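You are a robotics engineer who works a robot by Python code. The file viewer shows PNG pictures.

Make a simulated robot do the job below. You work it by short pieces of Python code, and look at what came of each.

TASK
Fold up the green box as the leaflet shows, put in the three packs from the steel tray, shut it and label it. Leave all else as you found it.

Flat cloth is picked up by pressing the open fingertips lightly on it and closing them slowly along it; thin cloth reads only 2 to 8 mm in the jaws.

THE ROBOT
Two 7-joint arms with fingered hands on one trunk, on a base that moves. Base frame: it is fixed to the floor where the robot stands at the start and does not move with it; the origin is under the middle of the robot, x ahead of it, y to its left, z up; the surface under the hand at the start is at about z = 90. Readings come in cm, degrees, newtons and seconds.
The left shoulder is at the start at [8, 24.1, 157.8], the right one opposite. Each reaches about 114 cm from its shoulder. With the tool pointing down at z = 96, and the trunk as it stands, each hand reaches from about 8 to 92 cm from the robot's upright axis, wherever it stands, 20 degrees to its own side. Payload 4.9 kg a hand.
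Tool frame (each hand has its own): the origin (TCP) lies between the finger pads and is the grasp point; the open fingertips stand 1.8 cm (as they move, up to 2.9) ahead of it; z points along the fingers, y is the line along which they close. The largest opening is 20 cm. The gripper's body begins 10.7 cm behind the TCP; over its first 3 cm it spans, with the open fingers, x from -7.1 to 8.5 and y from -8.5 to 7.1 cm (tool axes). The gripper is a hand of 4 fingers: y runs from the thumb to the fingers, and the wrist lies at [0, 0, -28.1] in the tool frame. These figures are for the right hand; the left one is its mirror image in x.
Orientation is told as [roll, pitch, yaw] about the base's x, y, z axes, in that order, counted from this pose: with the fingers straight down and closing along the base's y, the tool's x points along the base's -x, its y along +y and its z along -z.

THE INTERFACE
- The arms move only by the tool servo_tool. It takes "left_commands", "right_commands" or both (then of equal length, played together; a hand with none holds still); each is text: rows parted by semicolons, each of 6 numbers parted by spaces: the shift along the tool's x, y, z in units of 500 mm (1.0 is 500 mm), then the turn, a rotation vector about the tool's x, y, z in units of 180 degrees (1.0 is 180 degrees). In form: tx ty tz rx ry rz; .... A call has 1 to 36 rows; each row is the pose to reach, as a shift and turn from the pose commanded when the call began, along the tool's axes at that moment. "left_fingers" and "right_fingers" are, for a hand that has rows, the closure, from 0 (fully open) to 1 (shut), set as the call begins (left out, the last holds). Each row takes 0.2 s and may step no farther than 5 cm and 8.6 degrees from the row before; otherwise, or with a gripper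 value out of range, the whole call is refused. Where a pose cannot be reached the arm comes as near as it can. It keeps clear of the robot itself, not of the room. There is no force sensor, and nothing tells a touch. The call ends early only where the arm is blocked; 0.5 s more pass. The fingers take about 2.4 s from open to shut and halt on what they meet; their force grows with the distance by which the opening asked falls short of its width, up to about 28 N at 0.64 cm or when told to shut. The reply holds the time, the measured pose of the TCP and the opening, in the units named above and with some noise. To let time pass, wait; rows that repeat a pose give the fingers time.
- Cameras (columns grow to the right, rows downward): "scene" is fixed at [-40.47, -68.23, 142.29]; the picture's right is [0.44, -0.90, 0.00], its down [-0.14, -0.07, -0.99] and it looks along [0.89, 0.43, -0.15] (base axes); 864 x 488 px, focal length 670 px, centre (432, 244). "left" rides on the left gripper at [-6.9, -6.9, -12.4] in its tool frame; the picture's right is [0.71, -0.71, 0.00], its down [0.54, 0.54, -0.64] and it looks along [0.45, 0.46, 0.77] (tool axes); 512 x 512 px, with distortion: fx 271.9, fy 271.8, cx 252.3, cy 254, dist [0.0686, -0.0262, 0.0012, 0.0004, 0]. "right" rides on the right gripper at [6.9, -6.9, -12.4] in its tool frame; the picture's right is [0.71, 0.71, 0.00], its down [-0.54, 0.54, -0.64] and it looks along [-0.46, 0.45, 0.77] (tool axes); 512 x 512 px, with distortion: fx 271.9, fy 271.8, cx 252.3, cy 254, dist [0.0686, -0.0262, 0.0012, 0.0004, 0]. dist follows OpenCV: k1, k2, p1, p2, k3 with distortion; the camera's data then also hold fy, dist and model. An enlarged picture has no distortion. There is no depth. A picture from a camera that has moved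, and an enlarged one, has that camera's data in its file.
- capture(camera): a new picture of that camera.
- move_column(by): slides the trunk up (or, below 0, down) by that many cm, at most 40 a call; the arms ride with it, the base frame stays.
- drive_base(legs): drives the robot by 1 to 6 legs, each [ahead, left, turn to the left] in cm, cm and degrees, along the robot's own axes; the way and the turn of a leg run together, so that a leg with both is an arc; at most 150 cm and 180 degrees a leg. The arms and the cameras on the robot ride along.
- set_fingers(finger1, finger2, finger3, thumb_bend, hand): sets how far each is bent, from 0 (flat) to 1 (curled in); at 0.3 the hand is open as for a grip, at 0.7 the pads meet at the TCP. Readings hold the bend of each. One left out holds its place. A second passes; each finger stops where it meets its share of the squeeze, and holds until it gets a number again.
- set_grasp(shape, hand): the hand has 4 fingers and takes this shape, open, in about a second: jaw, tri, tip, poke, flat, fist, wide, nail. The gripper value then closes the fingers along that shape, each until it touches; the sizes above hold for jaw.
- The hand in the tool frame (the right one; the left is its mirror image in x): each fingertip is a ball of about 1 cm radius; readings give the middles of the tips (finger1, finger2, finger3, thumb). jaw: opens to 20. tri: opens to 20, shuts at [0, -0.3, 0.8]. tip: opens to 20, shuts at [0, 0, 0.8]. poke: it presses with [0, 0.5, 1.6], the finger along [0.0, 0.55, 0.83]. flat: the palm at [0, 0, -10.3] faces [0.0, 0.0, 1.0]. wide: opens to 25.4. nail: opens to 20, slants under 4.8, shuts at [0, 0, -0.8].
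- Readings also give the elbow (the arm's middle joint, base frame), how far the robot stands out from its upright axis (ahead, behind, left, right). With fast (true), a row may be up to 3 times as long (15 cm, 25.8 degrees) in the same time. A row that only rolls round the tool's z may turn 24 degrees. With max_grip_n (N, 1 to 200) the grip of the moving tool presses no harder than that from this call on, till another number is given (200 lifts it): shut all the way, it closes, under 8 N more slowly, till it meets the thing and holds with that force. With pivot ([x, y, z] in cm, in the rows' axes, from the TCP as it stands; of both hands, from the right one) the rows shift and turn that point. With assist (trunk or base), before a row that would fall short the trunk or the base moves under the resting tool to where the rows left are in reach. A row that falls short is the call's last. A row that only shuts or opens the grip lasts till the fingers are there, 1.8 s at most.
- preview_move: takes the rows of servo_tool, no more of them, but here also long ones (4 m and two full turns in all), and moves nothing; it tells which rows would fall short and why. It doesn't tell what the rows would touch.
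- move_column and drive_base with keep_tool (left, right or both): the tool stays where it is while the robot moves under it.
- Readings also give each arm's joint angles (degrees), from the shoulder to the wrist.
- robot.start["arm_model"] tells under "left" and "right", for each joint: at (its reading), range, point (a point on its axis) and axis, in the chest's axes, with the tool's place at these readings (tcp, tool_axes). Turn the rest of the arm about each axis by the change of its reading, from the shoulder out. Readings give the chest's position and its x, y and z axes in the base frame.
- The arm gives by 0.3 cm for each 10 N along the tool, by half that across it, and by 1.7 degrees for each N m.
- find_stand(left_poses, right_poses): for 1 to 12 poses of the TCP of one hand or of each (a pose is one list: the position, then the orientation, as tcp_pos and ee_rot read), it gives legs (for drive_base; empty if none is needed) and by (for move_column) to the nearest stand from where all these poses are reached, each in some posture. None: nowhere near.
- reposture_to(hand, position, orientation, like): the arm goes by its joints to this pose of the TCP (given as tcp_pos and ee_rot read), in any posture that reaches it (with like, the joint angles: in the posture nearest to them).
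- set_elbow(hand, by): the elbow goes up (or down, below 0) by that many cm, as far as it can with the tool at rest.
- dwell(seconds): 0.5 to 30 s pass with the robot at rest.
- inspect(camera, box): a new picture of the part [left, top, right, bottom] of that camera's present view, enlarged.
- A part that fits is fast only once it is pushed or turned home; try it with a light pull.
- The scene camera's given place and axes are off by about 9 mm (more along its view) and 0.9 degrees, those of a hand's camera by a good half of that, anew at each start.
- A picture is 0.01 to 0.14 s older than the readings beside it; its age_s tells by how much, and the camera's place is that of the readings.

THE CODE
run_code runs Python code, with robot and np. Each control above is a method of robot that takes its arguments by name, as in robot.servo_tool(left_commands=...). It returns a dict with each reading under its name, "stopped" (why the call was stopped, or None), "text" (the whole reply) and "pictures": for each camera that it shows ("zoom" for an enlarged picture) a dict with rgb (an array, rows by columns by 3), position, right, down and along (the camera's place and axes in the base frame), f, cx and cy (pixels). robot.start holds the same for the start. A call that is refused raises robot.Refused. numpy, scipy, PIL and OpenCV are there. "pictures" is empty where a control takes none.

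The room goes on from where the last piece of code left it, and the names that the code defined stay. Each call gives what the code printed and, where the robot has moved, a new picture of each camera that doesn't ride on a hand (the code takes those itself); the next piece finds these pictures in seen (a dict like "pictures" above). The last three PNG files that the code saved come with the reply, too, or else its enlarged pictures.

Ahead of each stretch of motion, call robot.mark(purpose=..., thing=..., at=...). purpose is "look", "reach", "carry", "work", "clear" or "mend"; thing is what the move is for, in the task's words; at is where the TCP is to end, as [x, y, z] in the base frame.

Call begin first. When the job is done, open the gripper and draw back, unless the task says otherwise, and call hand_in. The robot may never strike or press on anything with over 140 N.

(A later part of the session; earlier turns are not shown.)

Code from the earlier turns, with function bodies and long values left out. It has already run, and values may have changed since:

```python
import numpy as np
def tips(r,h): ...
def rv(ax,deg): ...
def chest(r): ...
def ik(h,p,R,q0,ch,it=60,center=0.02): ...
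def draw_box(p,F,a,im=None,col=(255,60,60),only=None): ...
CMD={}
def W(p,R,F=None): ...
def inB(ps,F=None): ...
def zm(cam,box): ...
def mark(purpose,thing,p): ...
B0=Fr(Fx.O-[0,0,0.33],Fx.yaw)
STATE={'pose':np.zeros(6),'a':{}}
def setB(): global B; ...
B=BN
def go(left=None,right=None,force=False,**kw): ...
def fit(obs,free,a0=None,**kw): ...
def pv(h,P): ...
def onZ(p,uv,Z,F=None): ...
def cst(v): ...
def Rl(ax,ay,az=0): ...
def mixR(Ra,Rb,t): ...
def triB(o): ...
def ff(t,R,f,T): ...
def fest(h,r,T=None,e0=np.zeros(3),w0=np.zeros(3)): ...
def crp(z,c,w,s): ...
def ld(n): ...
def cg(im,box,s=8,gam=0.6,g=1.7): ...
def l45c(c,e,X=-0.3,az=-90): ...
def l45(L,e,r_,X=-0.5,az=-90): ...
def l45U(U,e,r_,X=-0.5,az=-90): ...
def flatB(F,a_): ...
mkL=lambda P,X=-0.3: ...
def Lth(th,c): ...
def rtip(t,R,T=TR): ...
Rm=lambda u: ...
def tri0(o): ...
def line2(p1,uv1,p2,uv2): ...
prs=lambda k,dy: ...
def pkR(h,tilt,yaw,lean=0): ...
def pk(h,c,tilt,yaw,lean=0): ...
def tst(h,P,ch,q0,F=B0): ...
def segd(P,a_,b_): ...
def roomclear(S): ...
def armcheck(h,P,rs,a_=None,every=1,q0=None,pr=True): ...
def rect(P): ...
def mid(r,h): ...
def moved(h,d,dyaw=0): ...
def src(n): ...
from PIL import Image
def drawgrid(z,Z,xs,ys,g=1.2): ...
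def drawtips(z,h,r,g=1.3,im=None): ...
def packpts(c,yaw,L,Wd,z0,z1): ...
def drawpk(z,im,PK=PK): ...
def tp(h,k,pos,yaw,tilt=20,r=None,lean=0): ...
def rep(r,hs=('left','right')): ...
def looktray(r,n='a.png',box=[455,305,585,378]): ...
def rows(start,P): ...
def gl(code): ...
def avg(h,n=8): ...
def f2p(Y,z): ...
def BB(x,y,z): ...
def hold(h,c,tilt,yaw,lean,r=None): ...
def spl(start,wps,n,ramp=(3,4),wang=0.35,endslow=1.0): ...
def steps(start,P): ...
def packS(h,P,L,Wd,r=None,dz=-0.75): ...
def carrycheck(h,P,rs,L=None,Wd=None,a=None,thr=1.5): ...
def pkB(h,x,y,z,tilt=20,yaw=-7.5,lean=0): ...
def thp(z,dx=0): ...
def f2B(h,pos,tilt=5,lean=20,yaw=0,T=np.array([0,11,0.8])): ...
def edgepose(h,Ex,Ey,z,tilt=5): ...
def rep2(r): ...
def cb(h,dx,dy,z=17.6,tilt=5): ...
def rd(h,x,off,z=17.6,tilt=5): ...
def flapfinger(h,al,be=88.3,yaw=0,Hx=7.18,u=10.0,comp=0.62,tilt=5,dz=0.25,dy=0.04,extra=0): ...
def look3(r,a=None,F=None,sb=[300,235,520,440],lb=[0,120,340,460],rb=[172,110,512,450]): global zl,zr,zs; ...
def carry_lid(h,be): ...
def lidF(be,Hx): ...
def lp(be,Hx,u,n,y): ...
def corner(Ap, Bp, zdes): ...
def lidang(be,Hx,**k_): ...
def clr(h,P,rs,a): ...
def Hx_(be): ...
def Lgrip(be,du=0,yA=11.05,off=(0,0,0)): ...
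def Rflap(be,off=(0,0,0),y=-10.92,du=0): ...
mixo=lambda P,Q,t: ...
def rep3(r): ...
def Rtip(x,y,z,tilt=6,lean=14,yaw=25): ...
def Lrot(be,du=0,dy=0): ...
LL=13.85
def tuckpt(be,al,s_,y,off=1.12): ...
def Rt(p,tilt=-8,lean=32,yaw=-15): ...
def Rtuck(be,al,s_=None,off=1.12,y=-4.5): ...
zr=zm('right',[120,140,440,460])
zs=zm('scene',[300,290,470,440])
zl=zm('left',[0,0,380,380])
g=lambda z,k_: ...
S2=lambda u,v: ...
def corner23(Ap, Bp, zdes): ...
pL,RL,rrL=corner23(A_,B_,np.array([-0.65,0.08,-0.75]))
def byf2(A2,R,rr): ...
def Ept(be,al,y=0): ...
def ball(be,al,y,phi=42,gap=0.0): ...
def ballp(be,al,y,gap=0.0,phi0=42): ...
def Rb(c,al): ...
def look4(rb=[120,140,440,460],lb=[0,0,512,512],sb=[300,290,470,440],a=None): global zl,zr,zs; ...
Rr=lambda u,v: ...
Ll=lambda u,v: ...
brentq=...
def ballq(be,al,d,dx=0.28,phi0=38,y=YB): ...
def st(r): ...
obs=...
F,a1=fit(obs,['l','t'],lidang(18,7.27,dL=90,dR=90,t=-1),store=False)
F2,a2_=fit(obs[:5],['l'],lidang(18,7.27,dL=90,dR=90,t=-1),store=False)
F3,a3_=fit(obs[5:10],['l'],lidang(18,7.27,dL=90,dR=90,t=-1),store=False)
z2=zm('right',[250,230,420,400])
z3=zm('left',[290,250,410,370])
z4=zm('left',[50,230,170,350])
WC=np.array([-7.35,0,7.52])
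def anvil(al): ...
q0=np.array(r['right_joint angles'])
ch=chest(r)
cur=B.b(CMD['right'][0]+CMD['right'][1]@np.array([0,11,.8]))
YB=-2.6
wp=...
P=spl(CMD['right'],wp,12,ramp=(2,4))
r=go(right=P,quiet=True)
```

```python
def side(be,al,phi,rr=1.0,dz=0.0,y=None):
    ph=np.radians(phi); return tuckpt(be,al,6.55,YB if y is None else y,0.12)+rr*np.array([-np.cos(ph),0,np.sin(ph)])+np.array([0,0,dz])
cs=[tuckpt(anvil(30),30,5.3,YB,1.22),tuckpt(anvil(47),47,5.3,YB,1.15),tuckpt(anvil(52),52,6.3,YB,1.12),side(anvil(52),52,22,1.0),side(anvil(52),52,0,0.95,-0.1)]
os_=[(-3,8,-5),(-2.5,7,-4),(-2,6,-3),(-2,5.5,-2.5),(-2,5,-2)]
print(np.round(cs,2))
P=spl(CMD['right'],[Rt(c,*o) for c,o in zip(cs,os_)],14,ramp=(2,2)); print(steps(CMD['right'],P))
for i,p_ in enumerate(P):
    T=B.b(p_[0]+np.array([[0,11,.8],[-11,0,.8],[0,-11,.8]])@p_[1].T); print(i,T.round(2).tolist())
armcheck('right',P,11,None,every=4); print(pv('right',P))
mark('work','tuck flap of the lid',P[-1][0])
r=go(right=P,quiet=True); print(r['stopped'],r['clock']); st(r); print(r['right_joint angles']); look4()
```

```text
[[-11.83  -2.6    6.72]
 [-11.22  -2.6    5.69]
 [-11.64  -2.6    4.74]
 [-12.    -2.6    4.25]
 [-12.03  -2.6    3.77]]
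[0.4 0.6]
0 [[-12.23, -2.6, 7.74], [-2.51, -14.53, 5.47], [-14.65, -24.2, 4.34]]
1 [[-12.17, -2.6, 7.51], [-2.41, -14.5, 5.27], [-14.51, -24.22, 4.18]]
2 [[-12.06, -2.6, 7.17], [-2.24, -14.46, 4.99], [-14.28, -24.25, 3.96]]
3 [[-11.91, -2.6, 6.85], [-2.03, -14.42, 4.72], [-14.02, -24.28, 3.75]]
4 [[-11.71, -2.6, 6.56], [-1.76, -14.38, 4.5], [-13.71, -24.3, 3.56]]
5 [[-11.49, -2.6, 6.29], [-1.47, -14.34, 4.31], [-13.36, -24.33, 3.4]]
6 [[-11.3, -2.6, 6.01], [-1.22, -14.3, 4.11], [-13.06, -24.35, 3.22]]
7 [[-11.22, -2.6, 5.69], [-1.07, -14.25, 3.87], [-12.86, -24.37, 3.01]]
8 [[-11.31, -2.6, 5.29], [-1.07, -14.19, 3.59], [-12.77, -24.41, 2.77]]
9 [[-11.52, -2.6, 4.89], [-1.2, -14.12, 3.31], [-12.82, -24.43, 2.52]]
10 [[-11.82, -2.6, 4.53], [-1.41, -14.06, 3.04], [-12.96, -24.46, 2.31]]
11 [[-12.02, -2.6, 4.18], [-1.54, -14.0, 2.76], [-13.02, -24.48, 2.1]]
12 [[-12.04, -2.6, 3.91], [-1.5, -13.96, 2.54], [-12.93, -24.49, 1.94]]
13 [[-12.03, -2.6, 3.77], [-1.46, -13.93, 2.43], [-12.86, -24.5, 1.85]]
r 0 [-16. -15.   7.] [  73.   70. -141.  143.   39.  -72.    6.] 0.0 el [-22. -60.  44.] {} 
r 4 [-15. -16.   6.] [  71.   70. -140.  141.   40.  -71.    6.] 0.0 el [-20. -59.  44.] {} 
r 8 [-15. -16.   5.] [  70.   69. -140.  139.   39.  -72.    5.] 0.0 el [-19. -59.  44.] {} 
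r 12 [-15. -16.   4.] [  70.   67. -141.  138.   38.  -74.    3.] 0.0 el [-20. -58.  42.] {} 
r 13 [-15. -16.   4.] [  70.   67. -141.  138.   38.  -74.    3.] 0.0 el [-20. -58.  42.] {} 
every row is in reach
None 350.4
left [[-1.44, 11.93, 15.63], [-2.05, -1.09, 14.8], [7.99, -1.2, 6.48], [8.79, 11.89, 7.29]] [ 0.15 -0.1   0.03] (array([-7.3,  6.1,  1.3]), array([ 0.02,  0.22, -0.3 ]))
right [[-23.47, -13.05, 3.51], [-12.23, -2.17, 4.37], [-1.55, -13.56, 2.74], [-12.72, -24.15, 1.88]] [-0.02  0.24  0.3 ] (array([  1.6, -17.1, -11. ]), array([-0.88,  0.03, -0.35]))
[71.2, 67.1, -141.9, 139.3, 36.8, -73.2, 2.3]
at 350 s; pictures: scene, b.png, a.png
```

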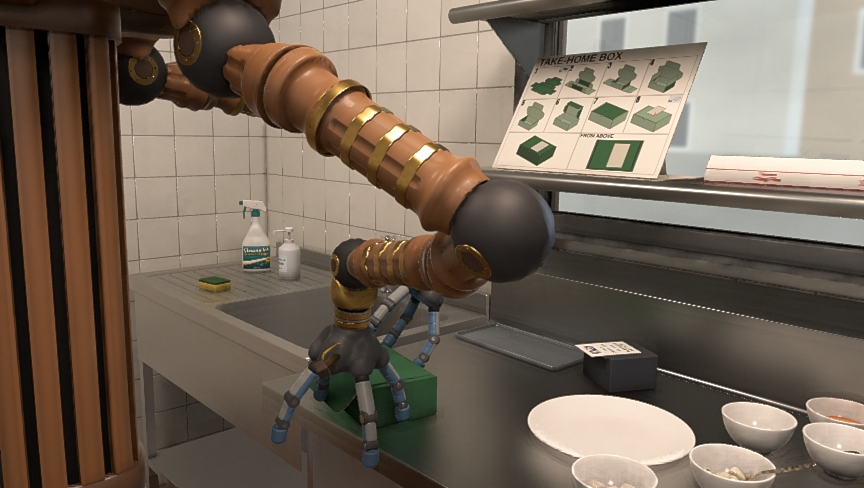

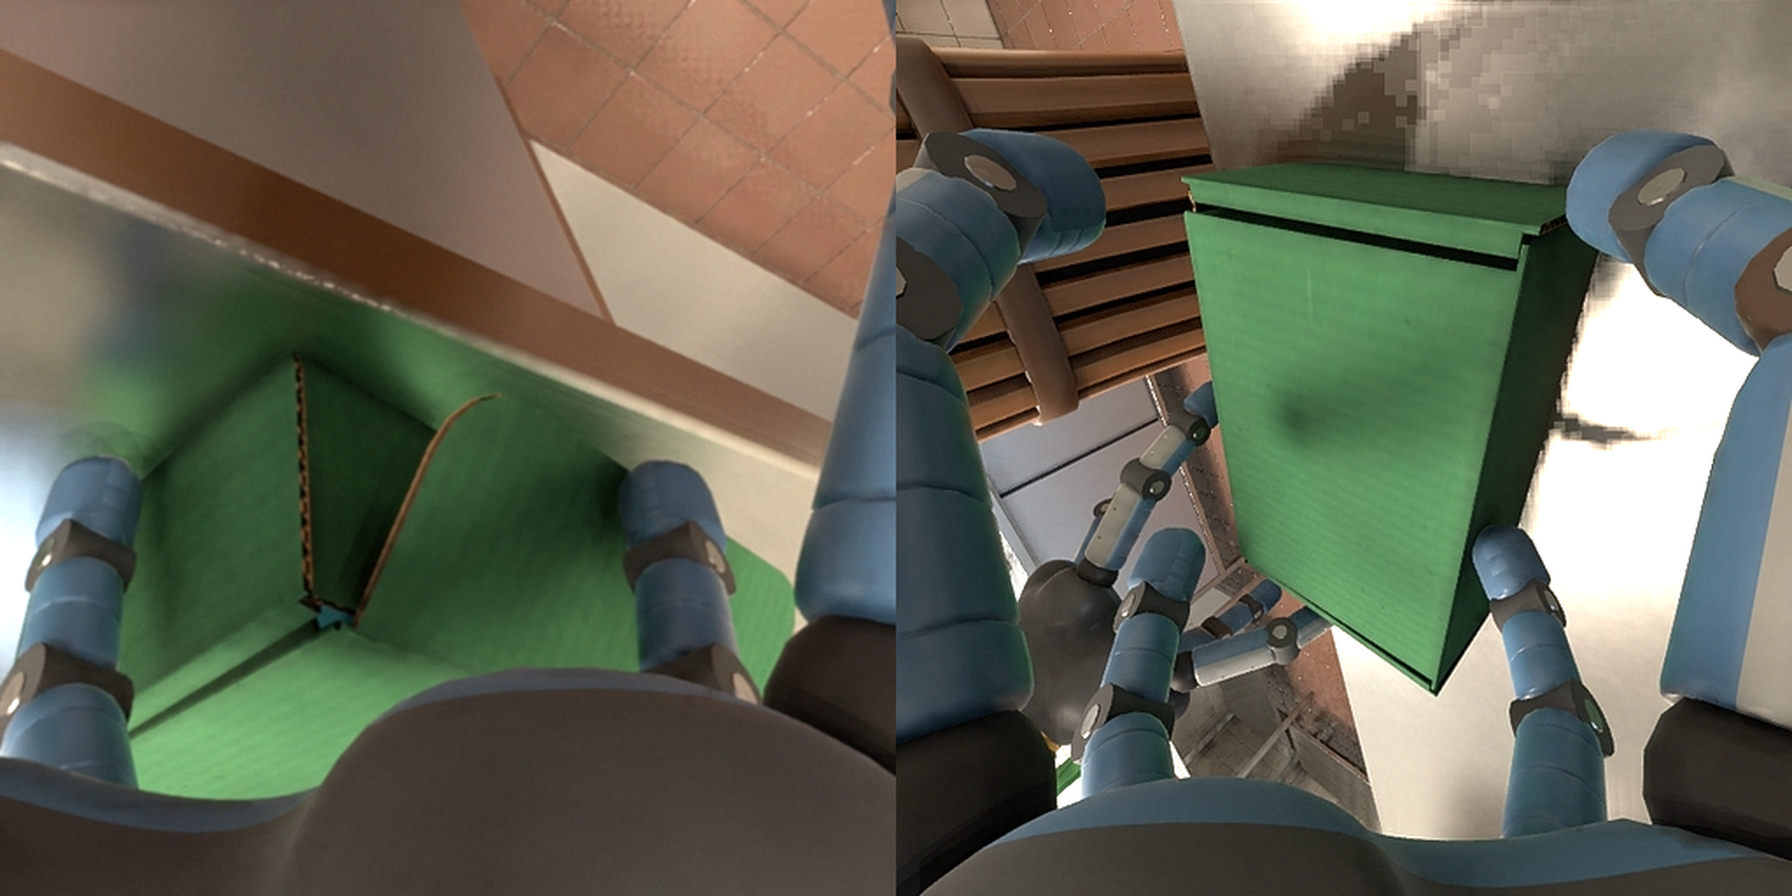

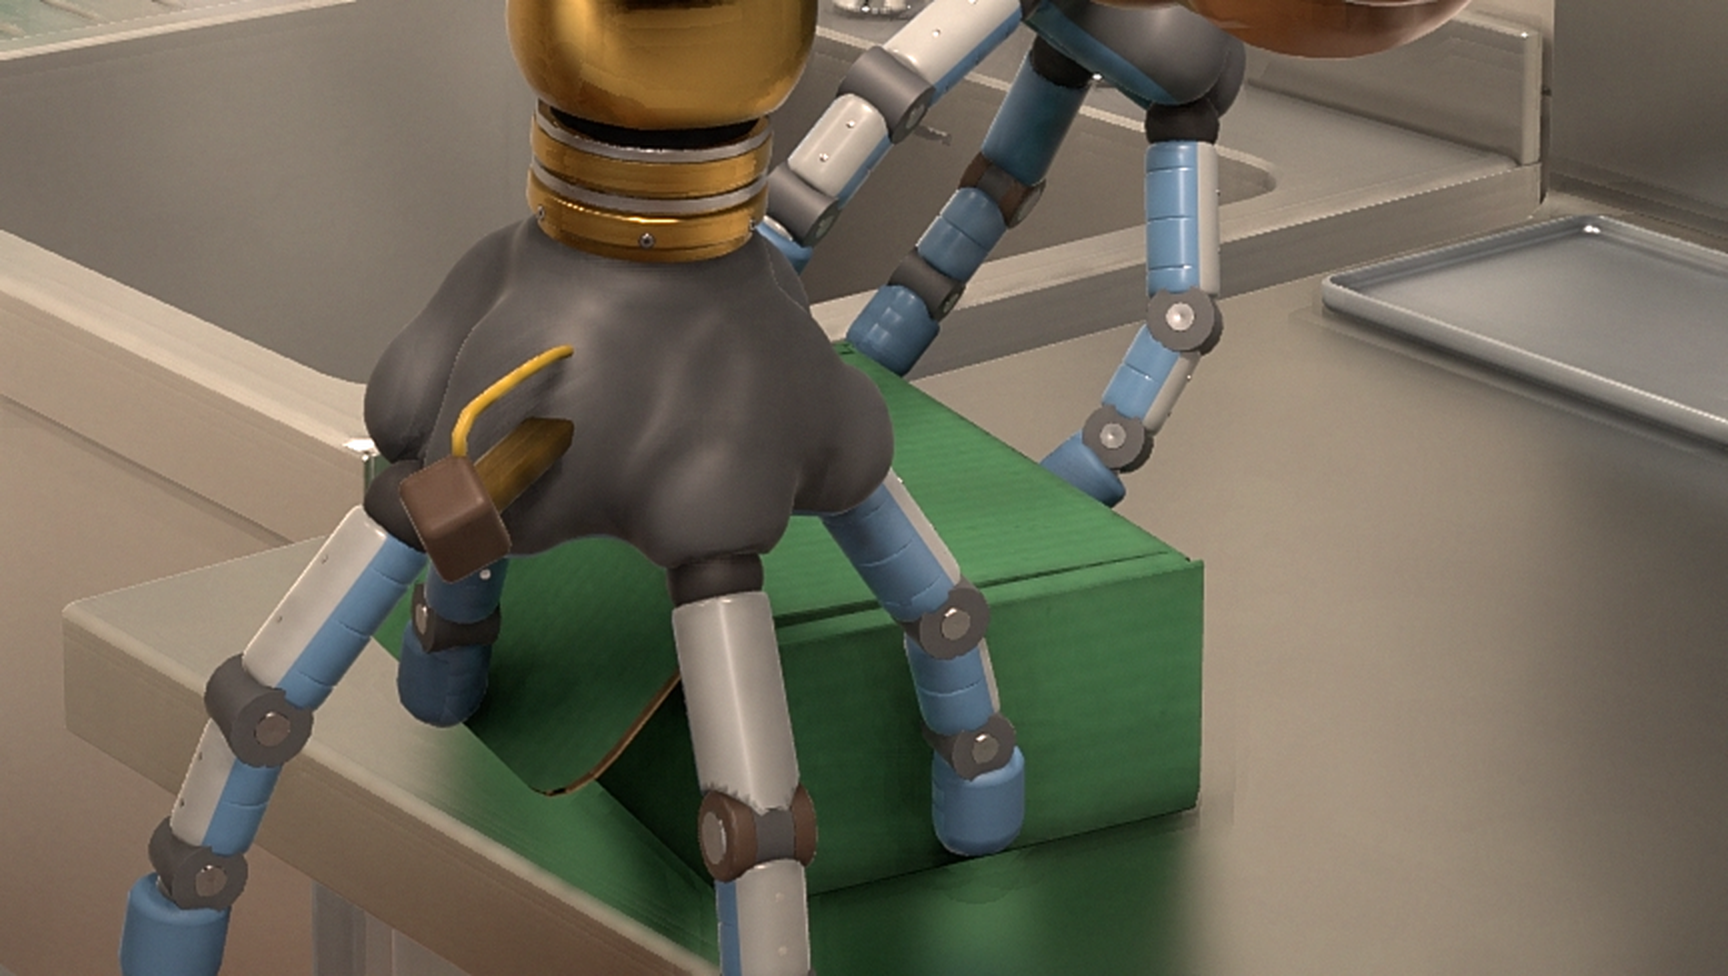

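```python
z2=zm('right',[200,240,420,400]); z5=zm('scene',[315,380,385,425])
for z,uv in((zr,Rr(520,408)),(zr,Rr(625,468)),(zr,Rr(740,543)),(zs,S2(470,728)),(zs,S2(520,770)),(zs,S2(385,645))):
    o=B.b(z['position']); P_=onZ(z,uv,4.0); d=P_-o; print(uv,P_.round(2),'dX/dz',(d[0]/d[2]).round(2))
obs=[(zr,Rr(311,601),'front',-14.5,-11,0),(zr,Rr(297,357),'front',-7.22,-11,0),(zr,Rr(335,628),'lid',28.1,-10.05,0),
(zs,S2(1190,559),'back',14.3,-11,0),(zl,Ll(1526,240),'back',14.3,11,0),(zl,Ll(1184,213),'lid',28.1,10.05,0),(zl,Ll(1436,692),'back',14.3,-11,0),(zl,Ll(1192,205),'front',-14.5,11,0),
(zr,Rr(500,396),'tuck',34.6,-7.6,0),(zs,S2(545,792),'tuck',34.6,-7.6,0)]
F,a1=fit(obs,['l','t'],lidang(5,7.27,dL=90,dR=90,t=50),store=False); print(180-a1['b']-a1['l'])
a=lidang(4.5,7.27,dL=90,dR=90,t=50)
Image.fromarray(draw_box(z2,B,a,drawtips(z2,'right',r,1.9))).resize((1024,1024),Image.LANCZOS).save('b.png')
Image.fromarray(draw_box(z5,B,a,drawtips(z5,'right',r,1.9))).resize((1296,732),Image.LANCZOS).save('a.png')
```

```text
(297.14285714285717, 233.14285714285714) [-12.14  -8.56   4.  ] dX/dz -0.62
(357.14285714285717, 267.42857142857144) [-12.3   -4.24   4.  ] dX/dz -0.6
(422.85714285714283, 310.2857142857143) [-12.23   2.38   4.  ] dX/dz -0.61
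(235.0, 364.0) [-12.35  -4.8    4.  ] dX/dz -0.89
(260.0, 385.0) [-12.25  -8.14   4.  ] dX/dz -0.9
(192.5, 322.5) [-12.21   2.1    4.  ] dX/dz -0.9
pose [-1.38 -3.47  0.   -5.87 -0.13 -0.1 ] {'l': (np.float64(89.2), np.float64(0.4)), 't': (np.float64(47.2), np.float64(1.6))} res mm [0.2 0.7 1.9 1.3 0.5 3.5 0.6 7.8 2.6 0.9]
1.1589207392258345
at 350 s; pictures: b.png, a.png
```

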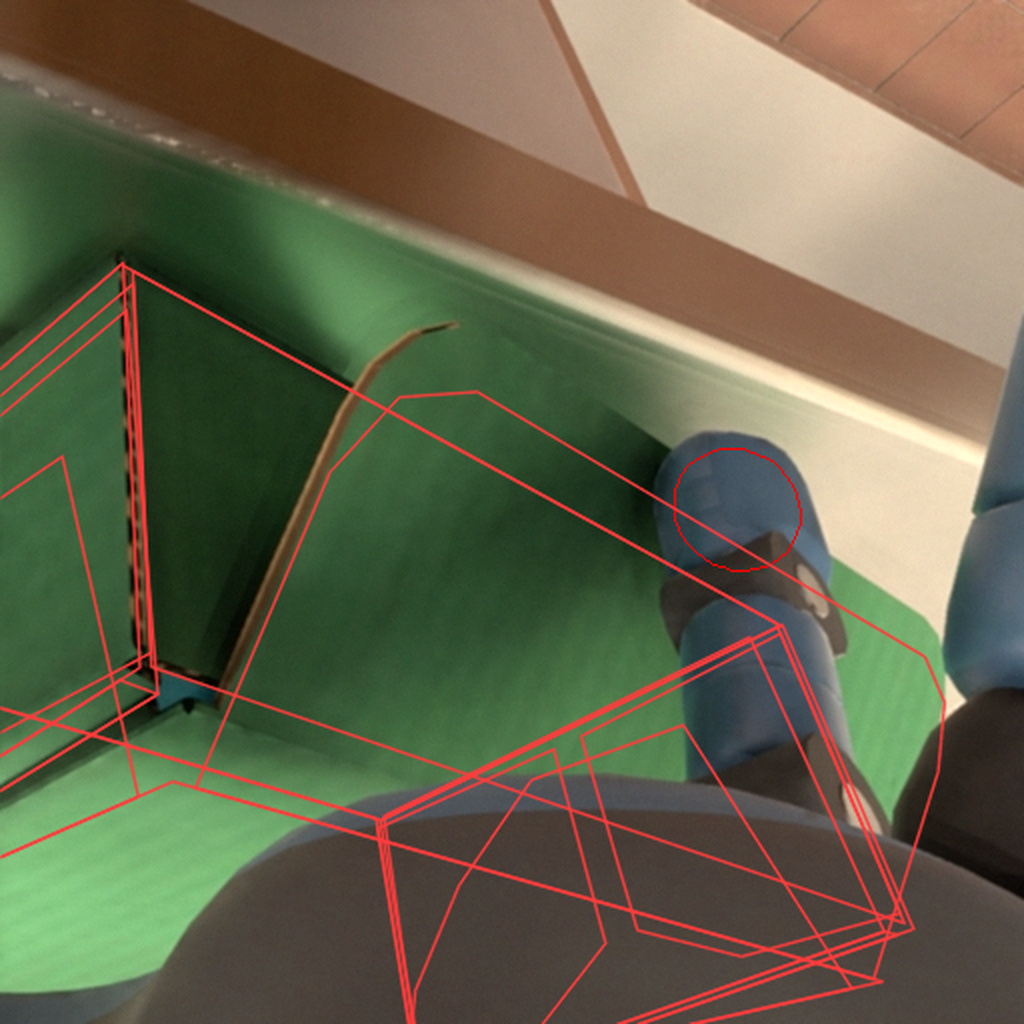

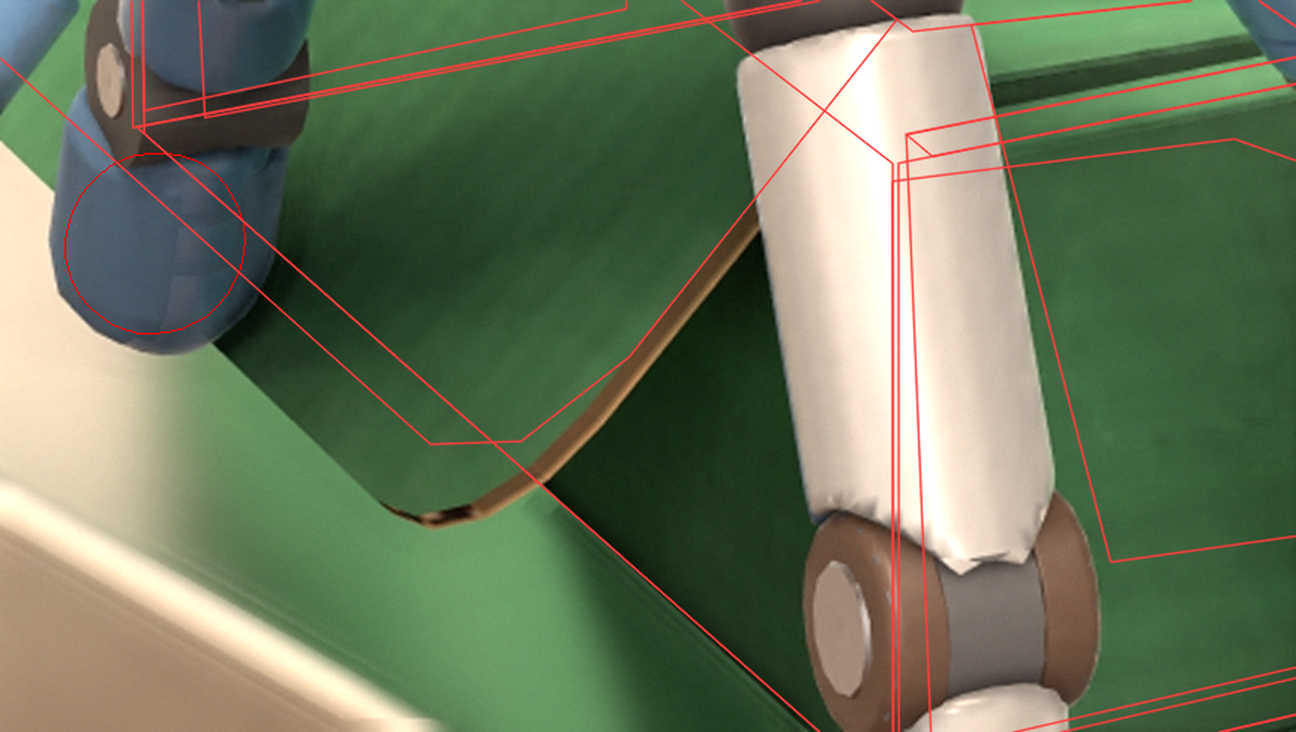

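```python
Hh=np.array([7.2,0,7.4])
def polar(rho,th,y=0): t_=np.radians(th); return Hh+np.array([-rho*np.cos(t_),y,rho*np.sin(t_)])
cs=[np.array([-12.7,YB,3.55]),np.array([-13.15,YB,3.3])]
cs2=[polar(rho,th,YB)+np.array([-1.05,0,-0.45]) for rho,th in((19.6,-6),(19.45,2),(19.25,10),(19.05,17))]
print(np.round(cs+cs2,2))
P1=spl(CMD['right'],[Rt(cs[0],-1.5,5,-2),Rt(cs[1],-1,5,-2)],4,ramp=(1,1))
P2=spl(P1[-1],[Rt(c,*o) for c,o in zip(cs2,[(-2,7,-2),(-5,12,-3),(-8,17,-4),(-10,22,-5)])],12,ramp=(3,3))
P=P1+P2; print(steps(CMD['right'],P))
for i,p_ in enumerate(P):
    T=B.b(p_[0]+np.array([[0,11,.8],[-11,0,.8],[0,-11,.8]])@p_[1].T); print(i,T.round(2).tolist())
armcheck('right',P,11,None,every=3); print(pv('right',P))
pl,Rl=inB(CMD['left'],B); f3=pl+Rl@np.array([rrL,0,.8]); Q=rv([0,1,0],3.0)
PLn=spl(CMD['left'],[W(f3+Q@(pl-f3),Q@Rl,B)],6); print(B.b(PLn[-1][0]+PLn[-1][1]@np.array([0,rrL,.8])).round(2))
```

```text
[[-12.7   -2.6    3.55]
 [-13.15  -2.6    3.3 ]
 [-13.34  -2.6    4.9 ]
 [-13.29  -2.6    7.63]
 [-12.81  -2.6   10.29]
 [-12.07  -2.6   12.52]]
[0.7 2.3]
0 [[-12.22, -2.6, 3.72], [-1.65, -13.93, 2.4], [-13.05, -24.5, 1.8]]
1 [[-12.61, -2.6, 3.59], [-2.03, -13.93, 2.33], [-13.43, -24.5, 1.67]]
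2 [[-12.97, -2.6, 3.41], [-2.39, -13.93, 2.22], [-13.78, -24.5, 1.49]]
3 [[-13.15, -2.6, 3.3], [-2.56, -13.93, 2.15], [-13.95, -24.5, 1.38]]
4 [[-13.18, -2.6, 3.57], [-2.6, -13.93, 2.33], [-13.99, -24.49, 1.53]]
5 [[-13.25, -2.6, 4.11], [-2.67, -13.92, 2.68], [-14.07, -24.47, 1.81]]
6 [[-13.34, -2.6, 4.9], [-2.78, -13.89, 3.18], [-14.2, -24.42, 2.22]]
7 [[-13.35, -2.6, 6.0], [-2.93, -13.92, 3.68], [-14.46, -24.31, 2.58]]
8 [[-13.33, -2.6, 7.06], [-3.06, -13.92, 4.14], [-14.7, -24.16, 2.9]]
9 [[-13.23, -2.6, 8.11], [-3.13, -13.9, 4.61], [-14.9, -23.99, 3.23]]
10 [[-13.06, -2.6, 9.17], [-3.16, -13.88, 5.09], [-15.05, -23.79, 3.57]]
11 [[-12.83, -2.6, 10.19], [-3.13, -13.83, 5.53], [-15.16, -23.55, 3.89]]
12 [[-12.55, -2.6, 11.16], [-3.05, -13.77, 5.97], [-15.22, -23.27, 4.13]]
13 [[-12.31, -2.6, 11.85], [-2.96, -13.71, 6.27], [-15.25, -23.04, 4.27]]
14 [[-12.15, -2.6, 12.3], [-2.91, -13.66, 6.46], [-15.26, -22.88, 4.36]]
15 [[-12.07, -2.6, 12.52], [-2.88, -13.64, 6.55], [-15.27, -22.8, 4.4]]
r 0 [-15. -16.   4.] [  70.   67. -142.  138.   37.  -74.    4.] 0.0 el [-20. -58.  42.] {} 
r 3 [-16. -15.   3.] [  73.   64. -143.  139.   34.  -77.    2.] 0.0 el [-22. -58.  41.] {} 
r 6 [-16. -15.   4.] [  74.   66. -143.  140.   36.  -74.    1.] 0.0 el [-22. -59.  42.] {} 
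r 9 [-17. -15.   6.] [  75.   71. -142.  141.   43.  -65.   -0.] 0.0 el [-23. -61.  46.] {} 
r 12 [-16. -15.   8.] [  76.   76. -141.  141.   50.  -55.   -3.] 0.0 el [-23. -62.  49.] {} 
r 15 [-16. -15.   9.] [  77.   78. -141.  141.   53.  -50.   -5.] 0.0 el [-24. -63.  51.] {} 
every row is in reach
[-1.88 -0.94 15.29]
at 350 s; pictures: scene
```

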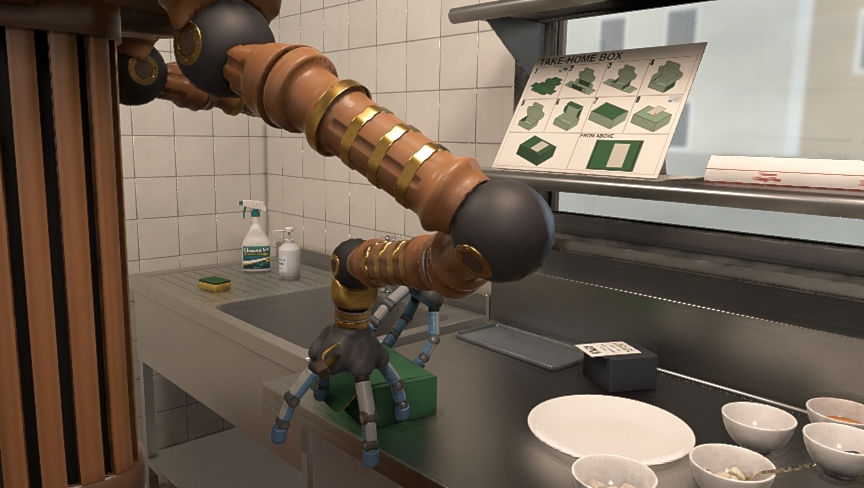

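```python
cs=[np.array([-12.85,YB+0.2,4.7]),np.array([-13.5,YB+0.2,4.8]),np.array([-13.85,YB+0.2,4.4]),np.array([-13.8,YB+0.2,4.0])]
P=spl(CMD['right'],[Rt(c,-2,5.5,-2) for c in cs],7,ramp=(1,2)); print(steps(CMD['right'],P))
for i,p_ in enumerate(P):
    T=B.b(p_[0]+np.array([[0,11,.8],[-11,0,.8],[0,-11,.8]])@p_[1].T); print(i,T.round(2).tolist())
mark('work','tuck flap of the lid',P[-1][0])
r=go(right=P,quiet=True); print(r['stopped'],r['clock']); st(r); print(r['right_joint angles']); look4()
z5=zm('scene',[305,370,385,420]); Image.fromarray(drawtips(z5,'right',r,1.9)).resize((1296,732),Image.LANCZOS).save('c.png')
```

```text
[0.5 0.2]
0 [[-12.18, -2.54, 3.99], [-1.6, -13.88, 2.63], [-13.01, -24.44, 2.04]]
1 [[-12.5, -2.45, 4.41], [-1.93, -13.77, 3.01], [-13.34, -24.34, 2.37]]
2 [[-12.92, -2.4, 4.74], [-2.35, -13.72, 3.3], [-13.76, -24.28, 2.63]]
3 [[-13.43, -2.4, 4.82], [-2.86, -13.72, 3.38], [-14.26, -24.28, 2.71]]
4 [[-13.82, -2.4, 4.5], [-3.25, -13.73, 3.06], [-14.66, -24.28, 2.39]]
5 [[-13.84, -2.4, 4.17], [-3.28, -13.72, 2.73], [-14.68, -24.28, 2.06]]
6 [[-13.8, -2.4, 4.0], [-3.23, -13.73, 2.56], [-14.64, -24.28, 1.89]]
None 352.3
left [[-1.41, 11.89, 15.62], [-2.03, -1.12, 14.77], [8.0, -1.22, 6.44], [8.82, 11.86, 7.29]] [ 0.17 -0.13  0.01] (array([-8.7,  8.3,  2.7]), array([-0.06,  0.23, -0.27]))
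right [[-25.16, -13.11, 3.18], [-13.78, -2.38, 3.84], [-3.24, -13.74, 2.49], [-14.46, -24.29, 1.78]] [ 0.06 -0.07 -0.13] (array([-4.4,  5. ,  4.5]), array([ 0.  ,  0.12, -0.2 ]))
[71.3, 66.3, -144.2, 140.6, 34.0, -75.2, 4.7]
at 352 s; pictures: scene, b.png, a.png, c.png
```

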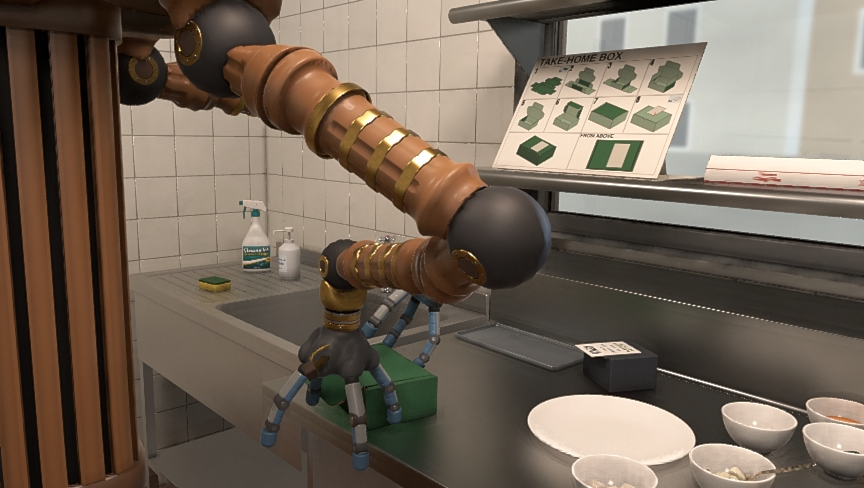

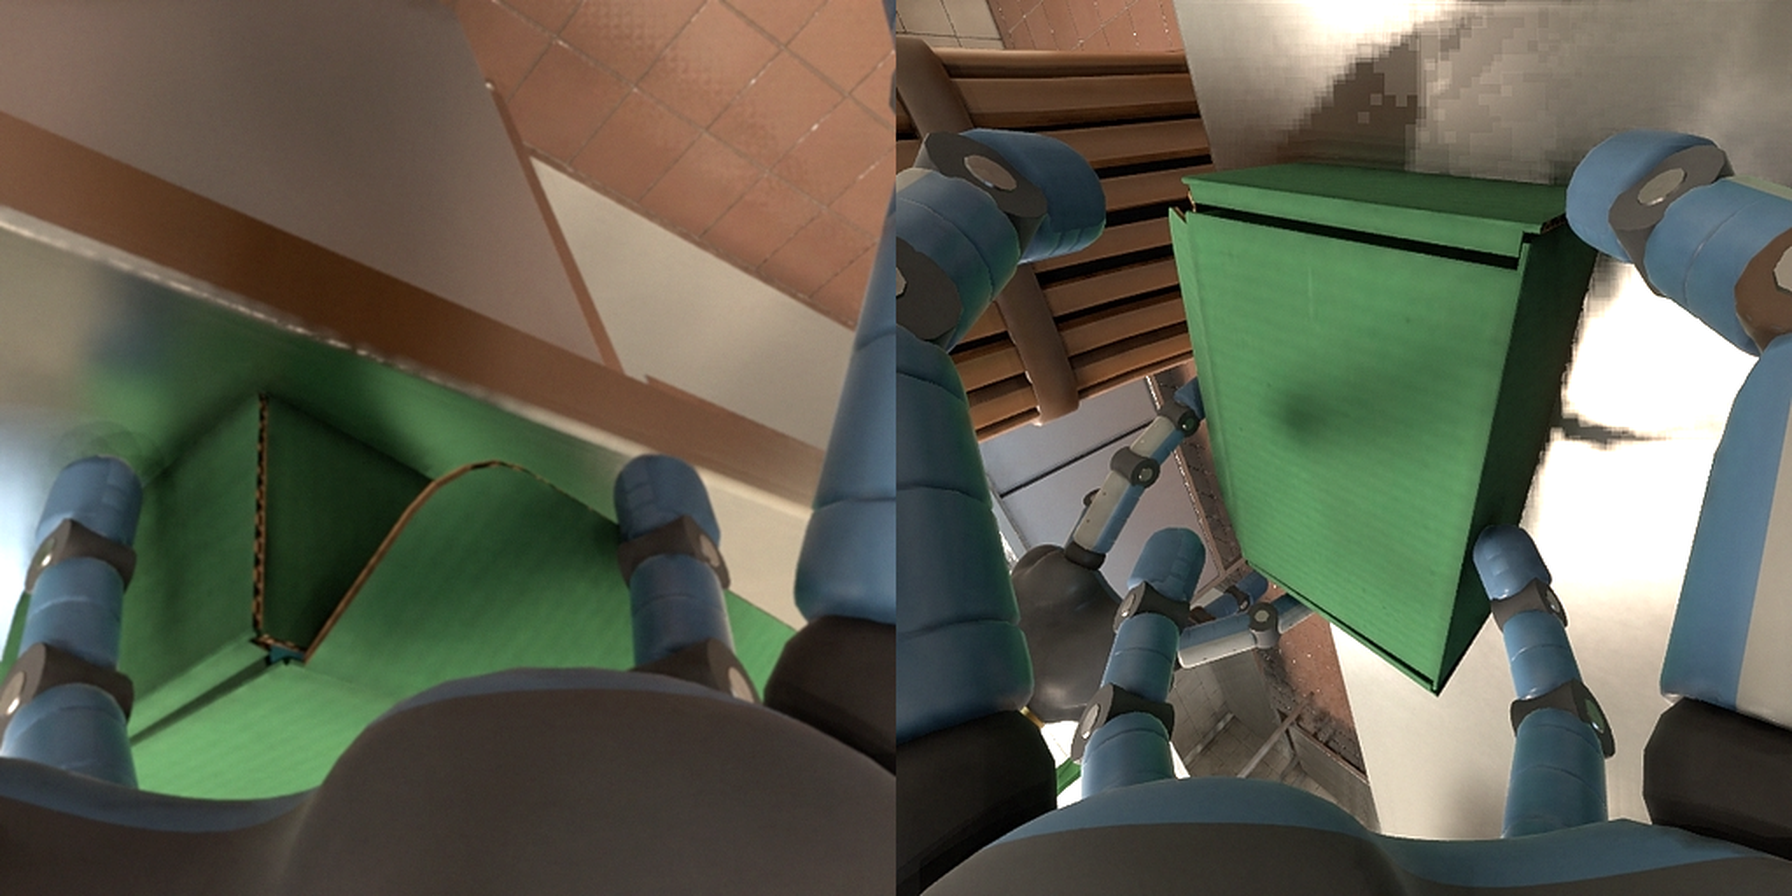

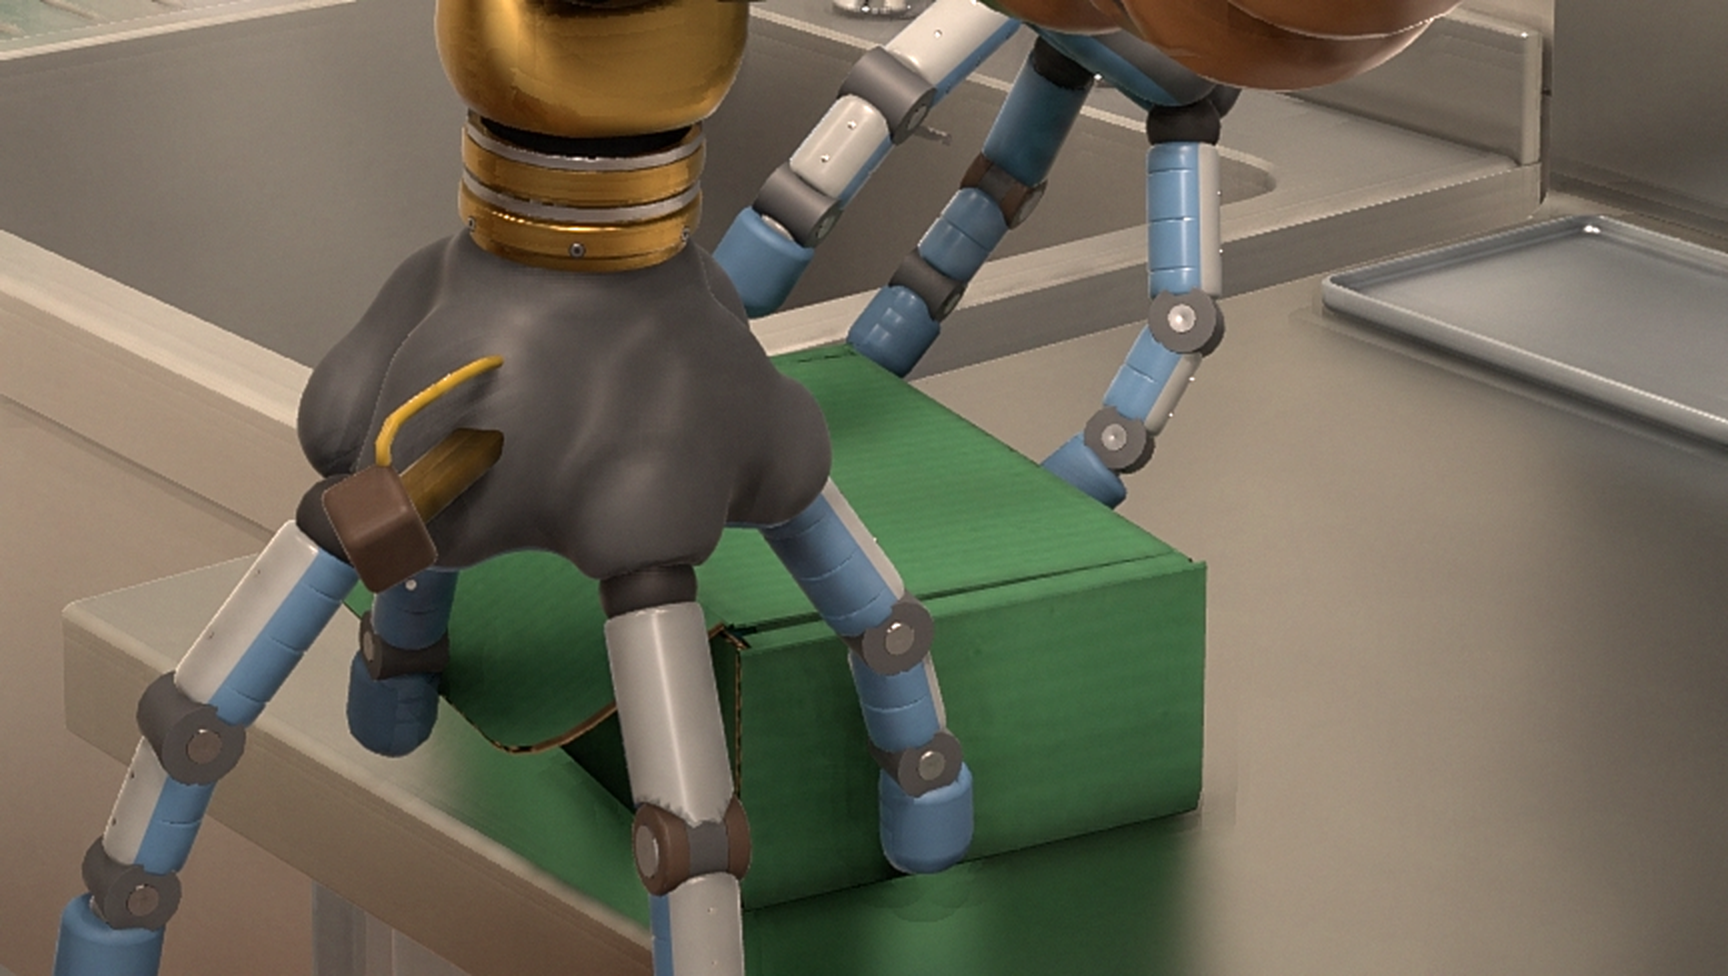

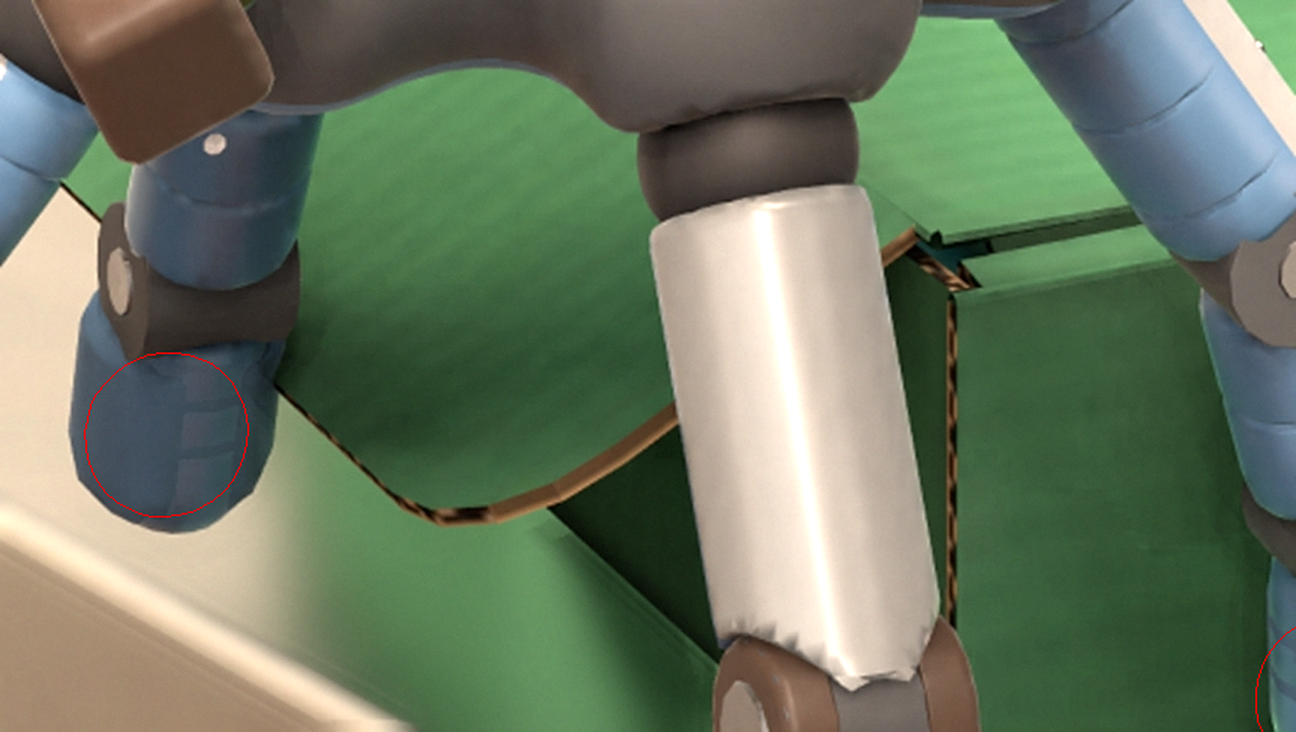

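```python
LL=14.1; HX2=7.2; YB=-2.4
def Efrom(be,al): return tuckpt(be,al,6.55,YB,0.05)
Es=[polar(19.9,-4,YB),polar(19.75,5,YB),polar(19.55,13,YB),Efrom(33.5,45),Efrom(33.5,58),Efrom(33.5,72)]
offs=[(-1.2,-0.45),(-1.15,-0.45),(-1.1,-0.45),(-1.0,-0.45),(-0.95,-0.35),(-0.95,-0.2)]
os_=[(-3,7,-2),(-5,11,-3),(-7,15,-4),(-9,19,-5),(-9,19,-5),(-9,19,-5)]
cs=[E+np.array([o[0],0,o[1]]) for E,o in zip(Es,offs)]; print(np.round(cs,2))
P1=spl(CMD['right'],[Rt(c,*o) for c,o in zip(cs[:4],os_[:4])],11,ramp=(2,2))
P2=spl(P1[-1],[Rt(c,*o) for c,o in zip(cs[4:],os_[4:])],7,ramp=(1,2))
P=P1+P2; print(steps(CMD['right'],P))
for i,p_ in enumerate(P):
    T=B.b(p_[0]+np.array([[0,11,.8],[-11,0,.8]])@p_[1].T); print(i,T.round(2).tolist())
armcheck('right',P,11,None,every=4)
mark('work','tuck flap of the lid',P[-1][0])
r=go(right=P,left=PLn+[PLn[-1]]*(len(P)-len(PLn)),quiet=True); print(r['stopped'],r['clock']); st(r); print(r['right_joint angles']); look4()
```

```text
[[-13.85  -2.4    5.56]
 [-13.62  -2.4    8.67]
 [-12.95  -2.4   11.35]
 [-11.99  -2.4   13.48]
 [-11.49  -2.4   12.16]
 [-10.66  -2.4   10.94]]
[0.8 2.3]
0 [[-13.81, -2.4, 4.33], [-3.25, -13.72, 2.79]]
1 [[-13.83, -2.4, 4.98], [-3.29, -13.71, 3.25]]
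2 [[-13.83, -2.4, 6.0], [-3.35, -13.71, 3.93]]
3 [[-13.78, -2.4, 7.06], [-3.41, -13.73, 4.6]]
4 [[-13.69, -2.4, 8.13], [-3.44, -13.75, 5.28]]
5 [[-13.53, -2.4, 9.22], [-3.41, -13.75, 5.95]]
6 [[-13.27, -2.41, 10.33], [-3.31, -13.76, 6.6]]
7 [[-12.93, -2.4, 11.4], [-3.14, -13.74, 7.21]]
8 [[-12.48, -2.4, 12.46], [-2.9, -13.71, 7.73]]
9 [[-12.15, -2.4, 13.14], [-2.72, -13.68, 8.06]]
10 [[-11.99, -2.4, 13.48], [-2.63, -13.66, 8.22]]
11 [[-11.91, -2.4, 13.22], [-2.55, -13.66, 7.97]]
12 [[-11.74, -2.4, 12.73], [-2.38, -13.66, 7.47]]
13 [[-11.53, -2.4, 12.25], [-2.17, -13.66, 6.99]]
14 [[-11.28, -2.4, 11.8], [-1.92, -13.66, 6.54]]
15 [[-10.98, -2.4, 11.36], [-1.62, -13.66, 6.11]]
16 [[-10.77, -2.4, 11.08], [-1.41, -13.66, 5.83]]
17 [[-10.66, -2.4, 10.94], [-1.31, -13.66, 5.69]]
r 0 [-17. -15.   4.] [  70.   68. -143.  140.   36.  -74.    6.] 0.0 el [-20. -58.  43.] {} 
r 4 [-17. -15.   7.] [  70.   74. -142.  143.   41.  -66.    7.] 0.0 el [-19. -60.  47.] {} 
r 8 [-16. -15.  10.] [  70.   82. -141.  144.   48.  -53.    6.] 0.0 el [-18. -62.  53.] {} 
r 12 [-16. -15.  10.] [  71.   82. -141.  143.   51.  -49.    4.] 0.0 el [-19. -62.  54.] {} 
r 16 [-15. -15.   8.] [  70.   81. -141.  140.   51.  -49.    2.] 0.0 el [-19. -62.  53.] {} 
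r 17 [-14. -15.   8.] [  70.   81. -141.  140.   51.  -49.    2.] 0.0 el [-19. -61.  52.] {} 
None 356.4
left [[-0.91, 11.77, 16.08], [-1.48, -1.25, 15.25], [8.29, -1.23, 6.56], [8.94, 11.75, 7.36]] [ 0.25 -0.22  0.02] (array([-12.1,  14.2,   3.6]), array([-0.07,  0.45, -0.48]))
right [[-23.0, -12.0, 9.16], [-10.87, -2.4, 10.96], [-1.36, -13.44, 5.8], [-13.33, -22.98, 3.93]] [0.   0.01 0.05] (array([ 0. , -1. , -2.1]), array([-0.05,  0.12, -0.67]))
[78.9, 73.9, -138.1, 140.6, 52.7, -57.9, -7.4]
at 356 s; pictures: scene, b.png, a.png
```

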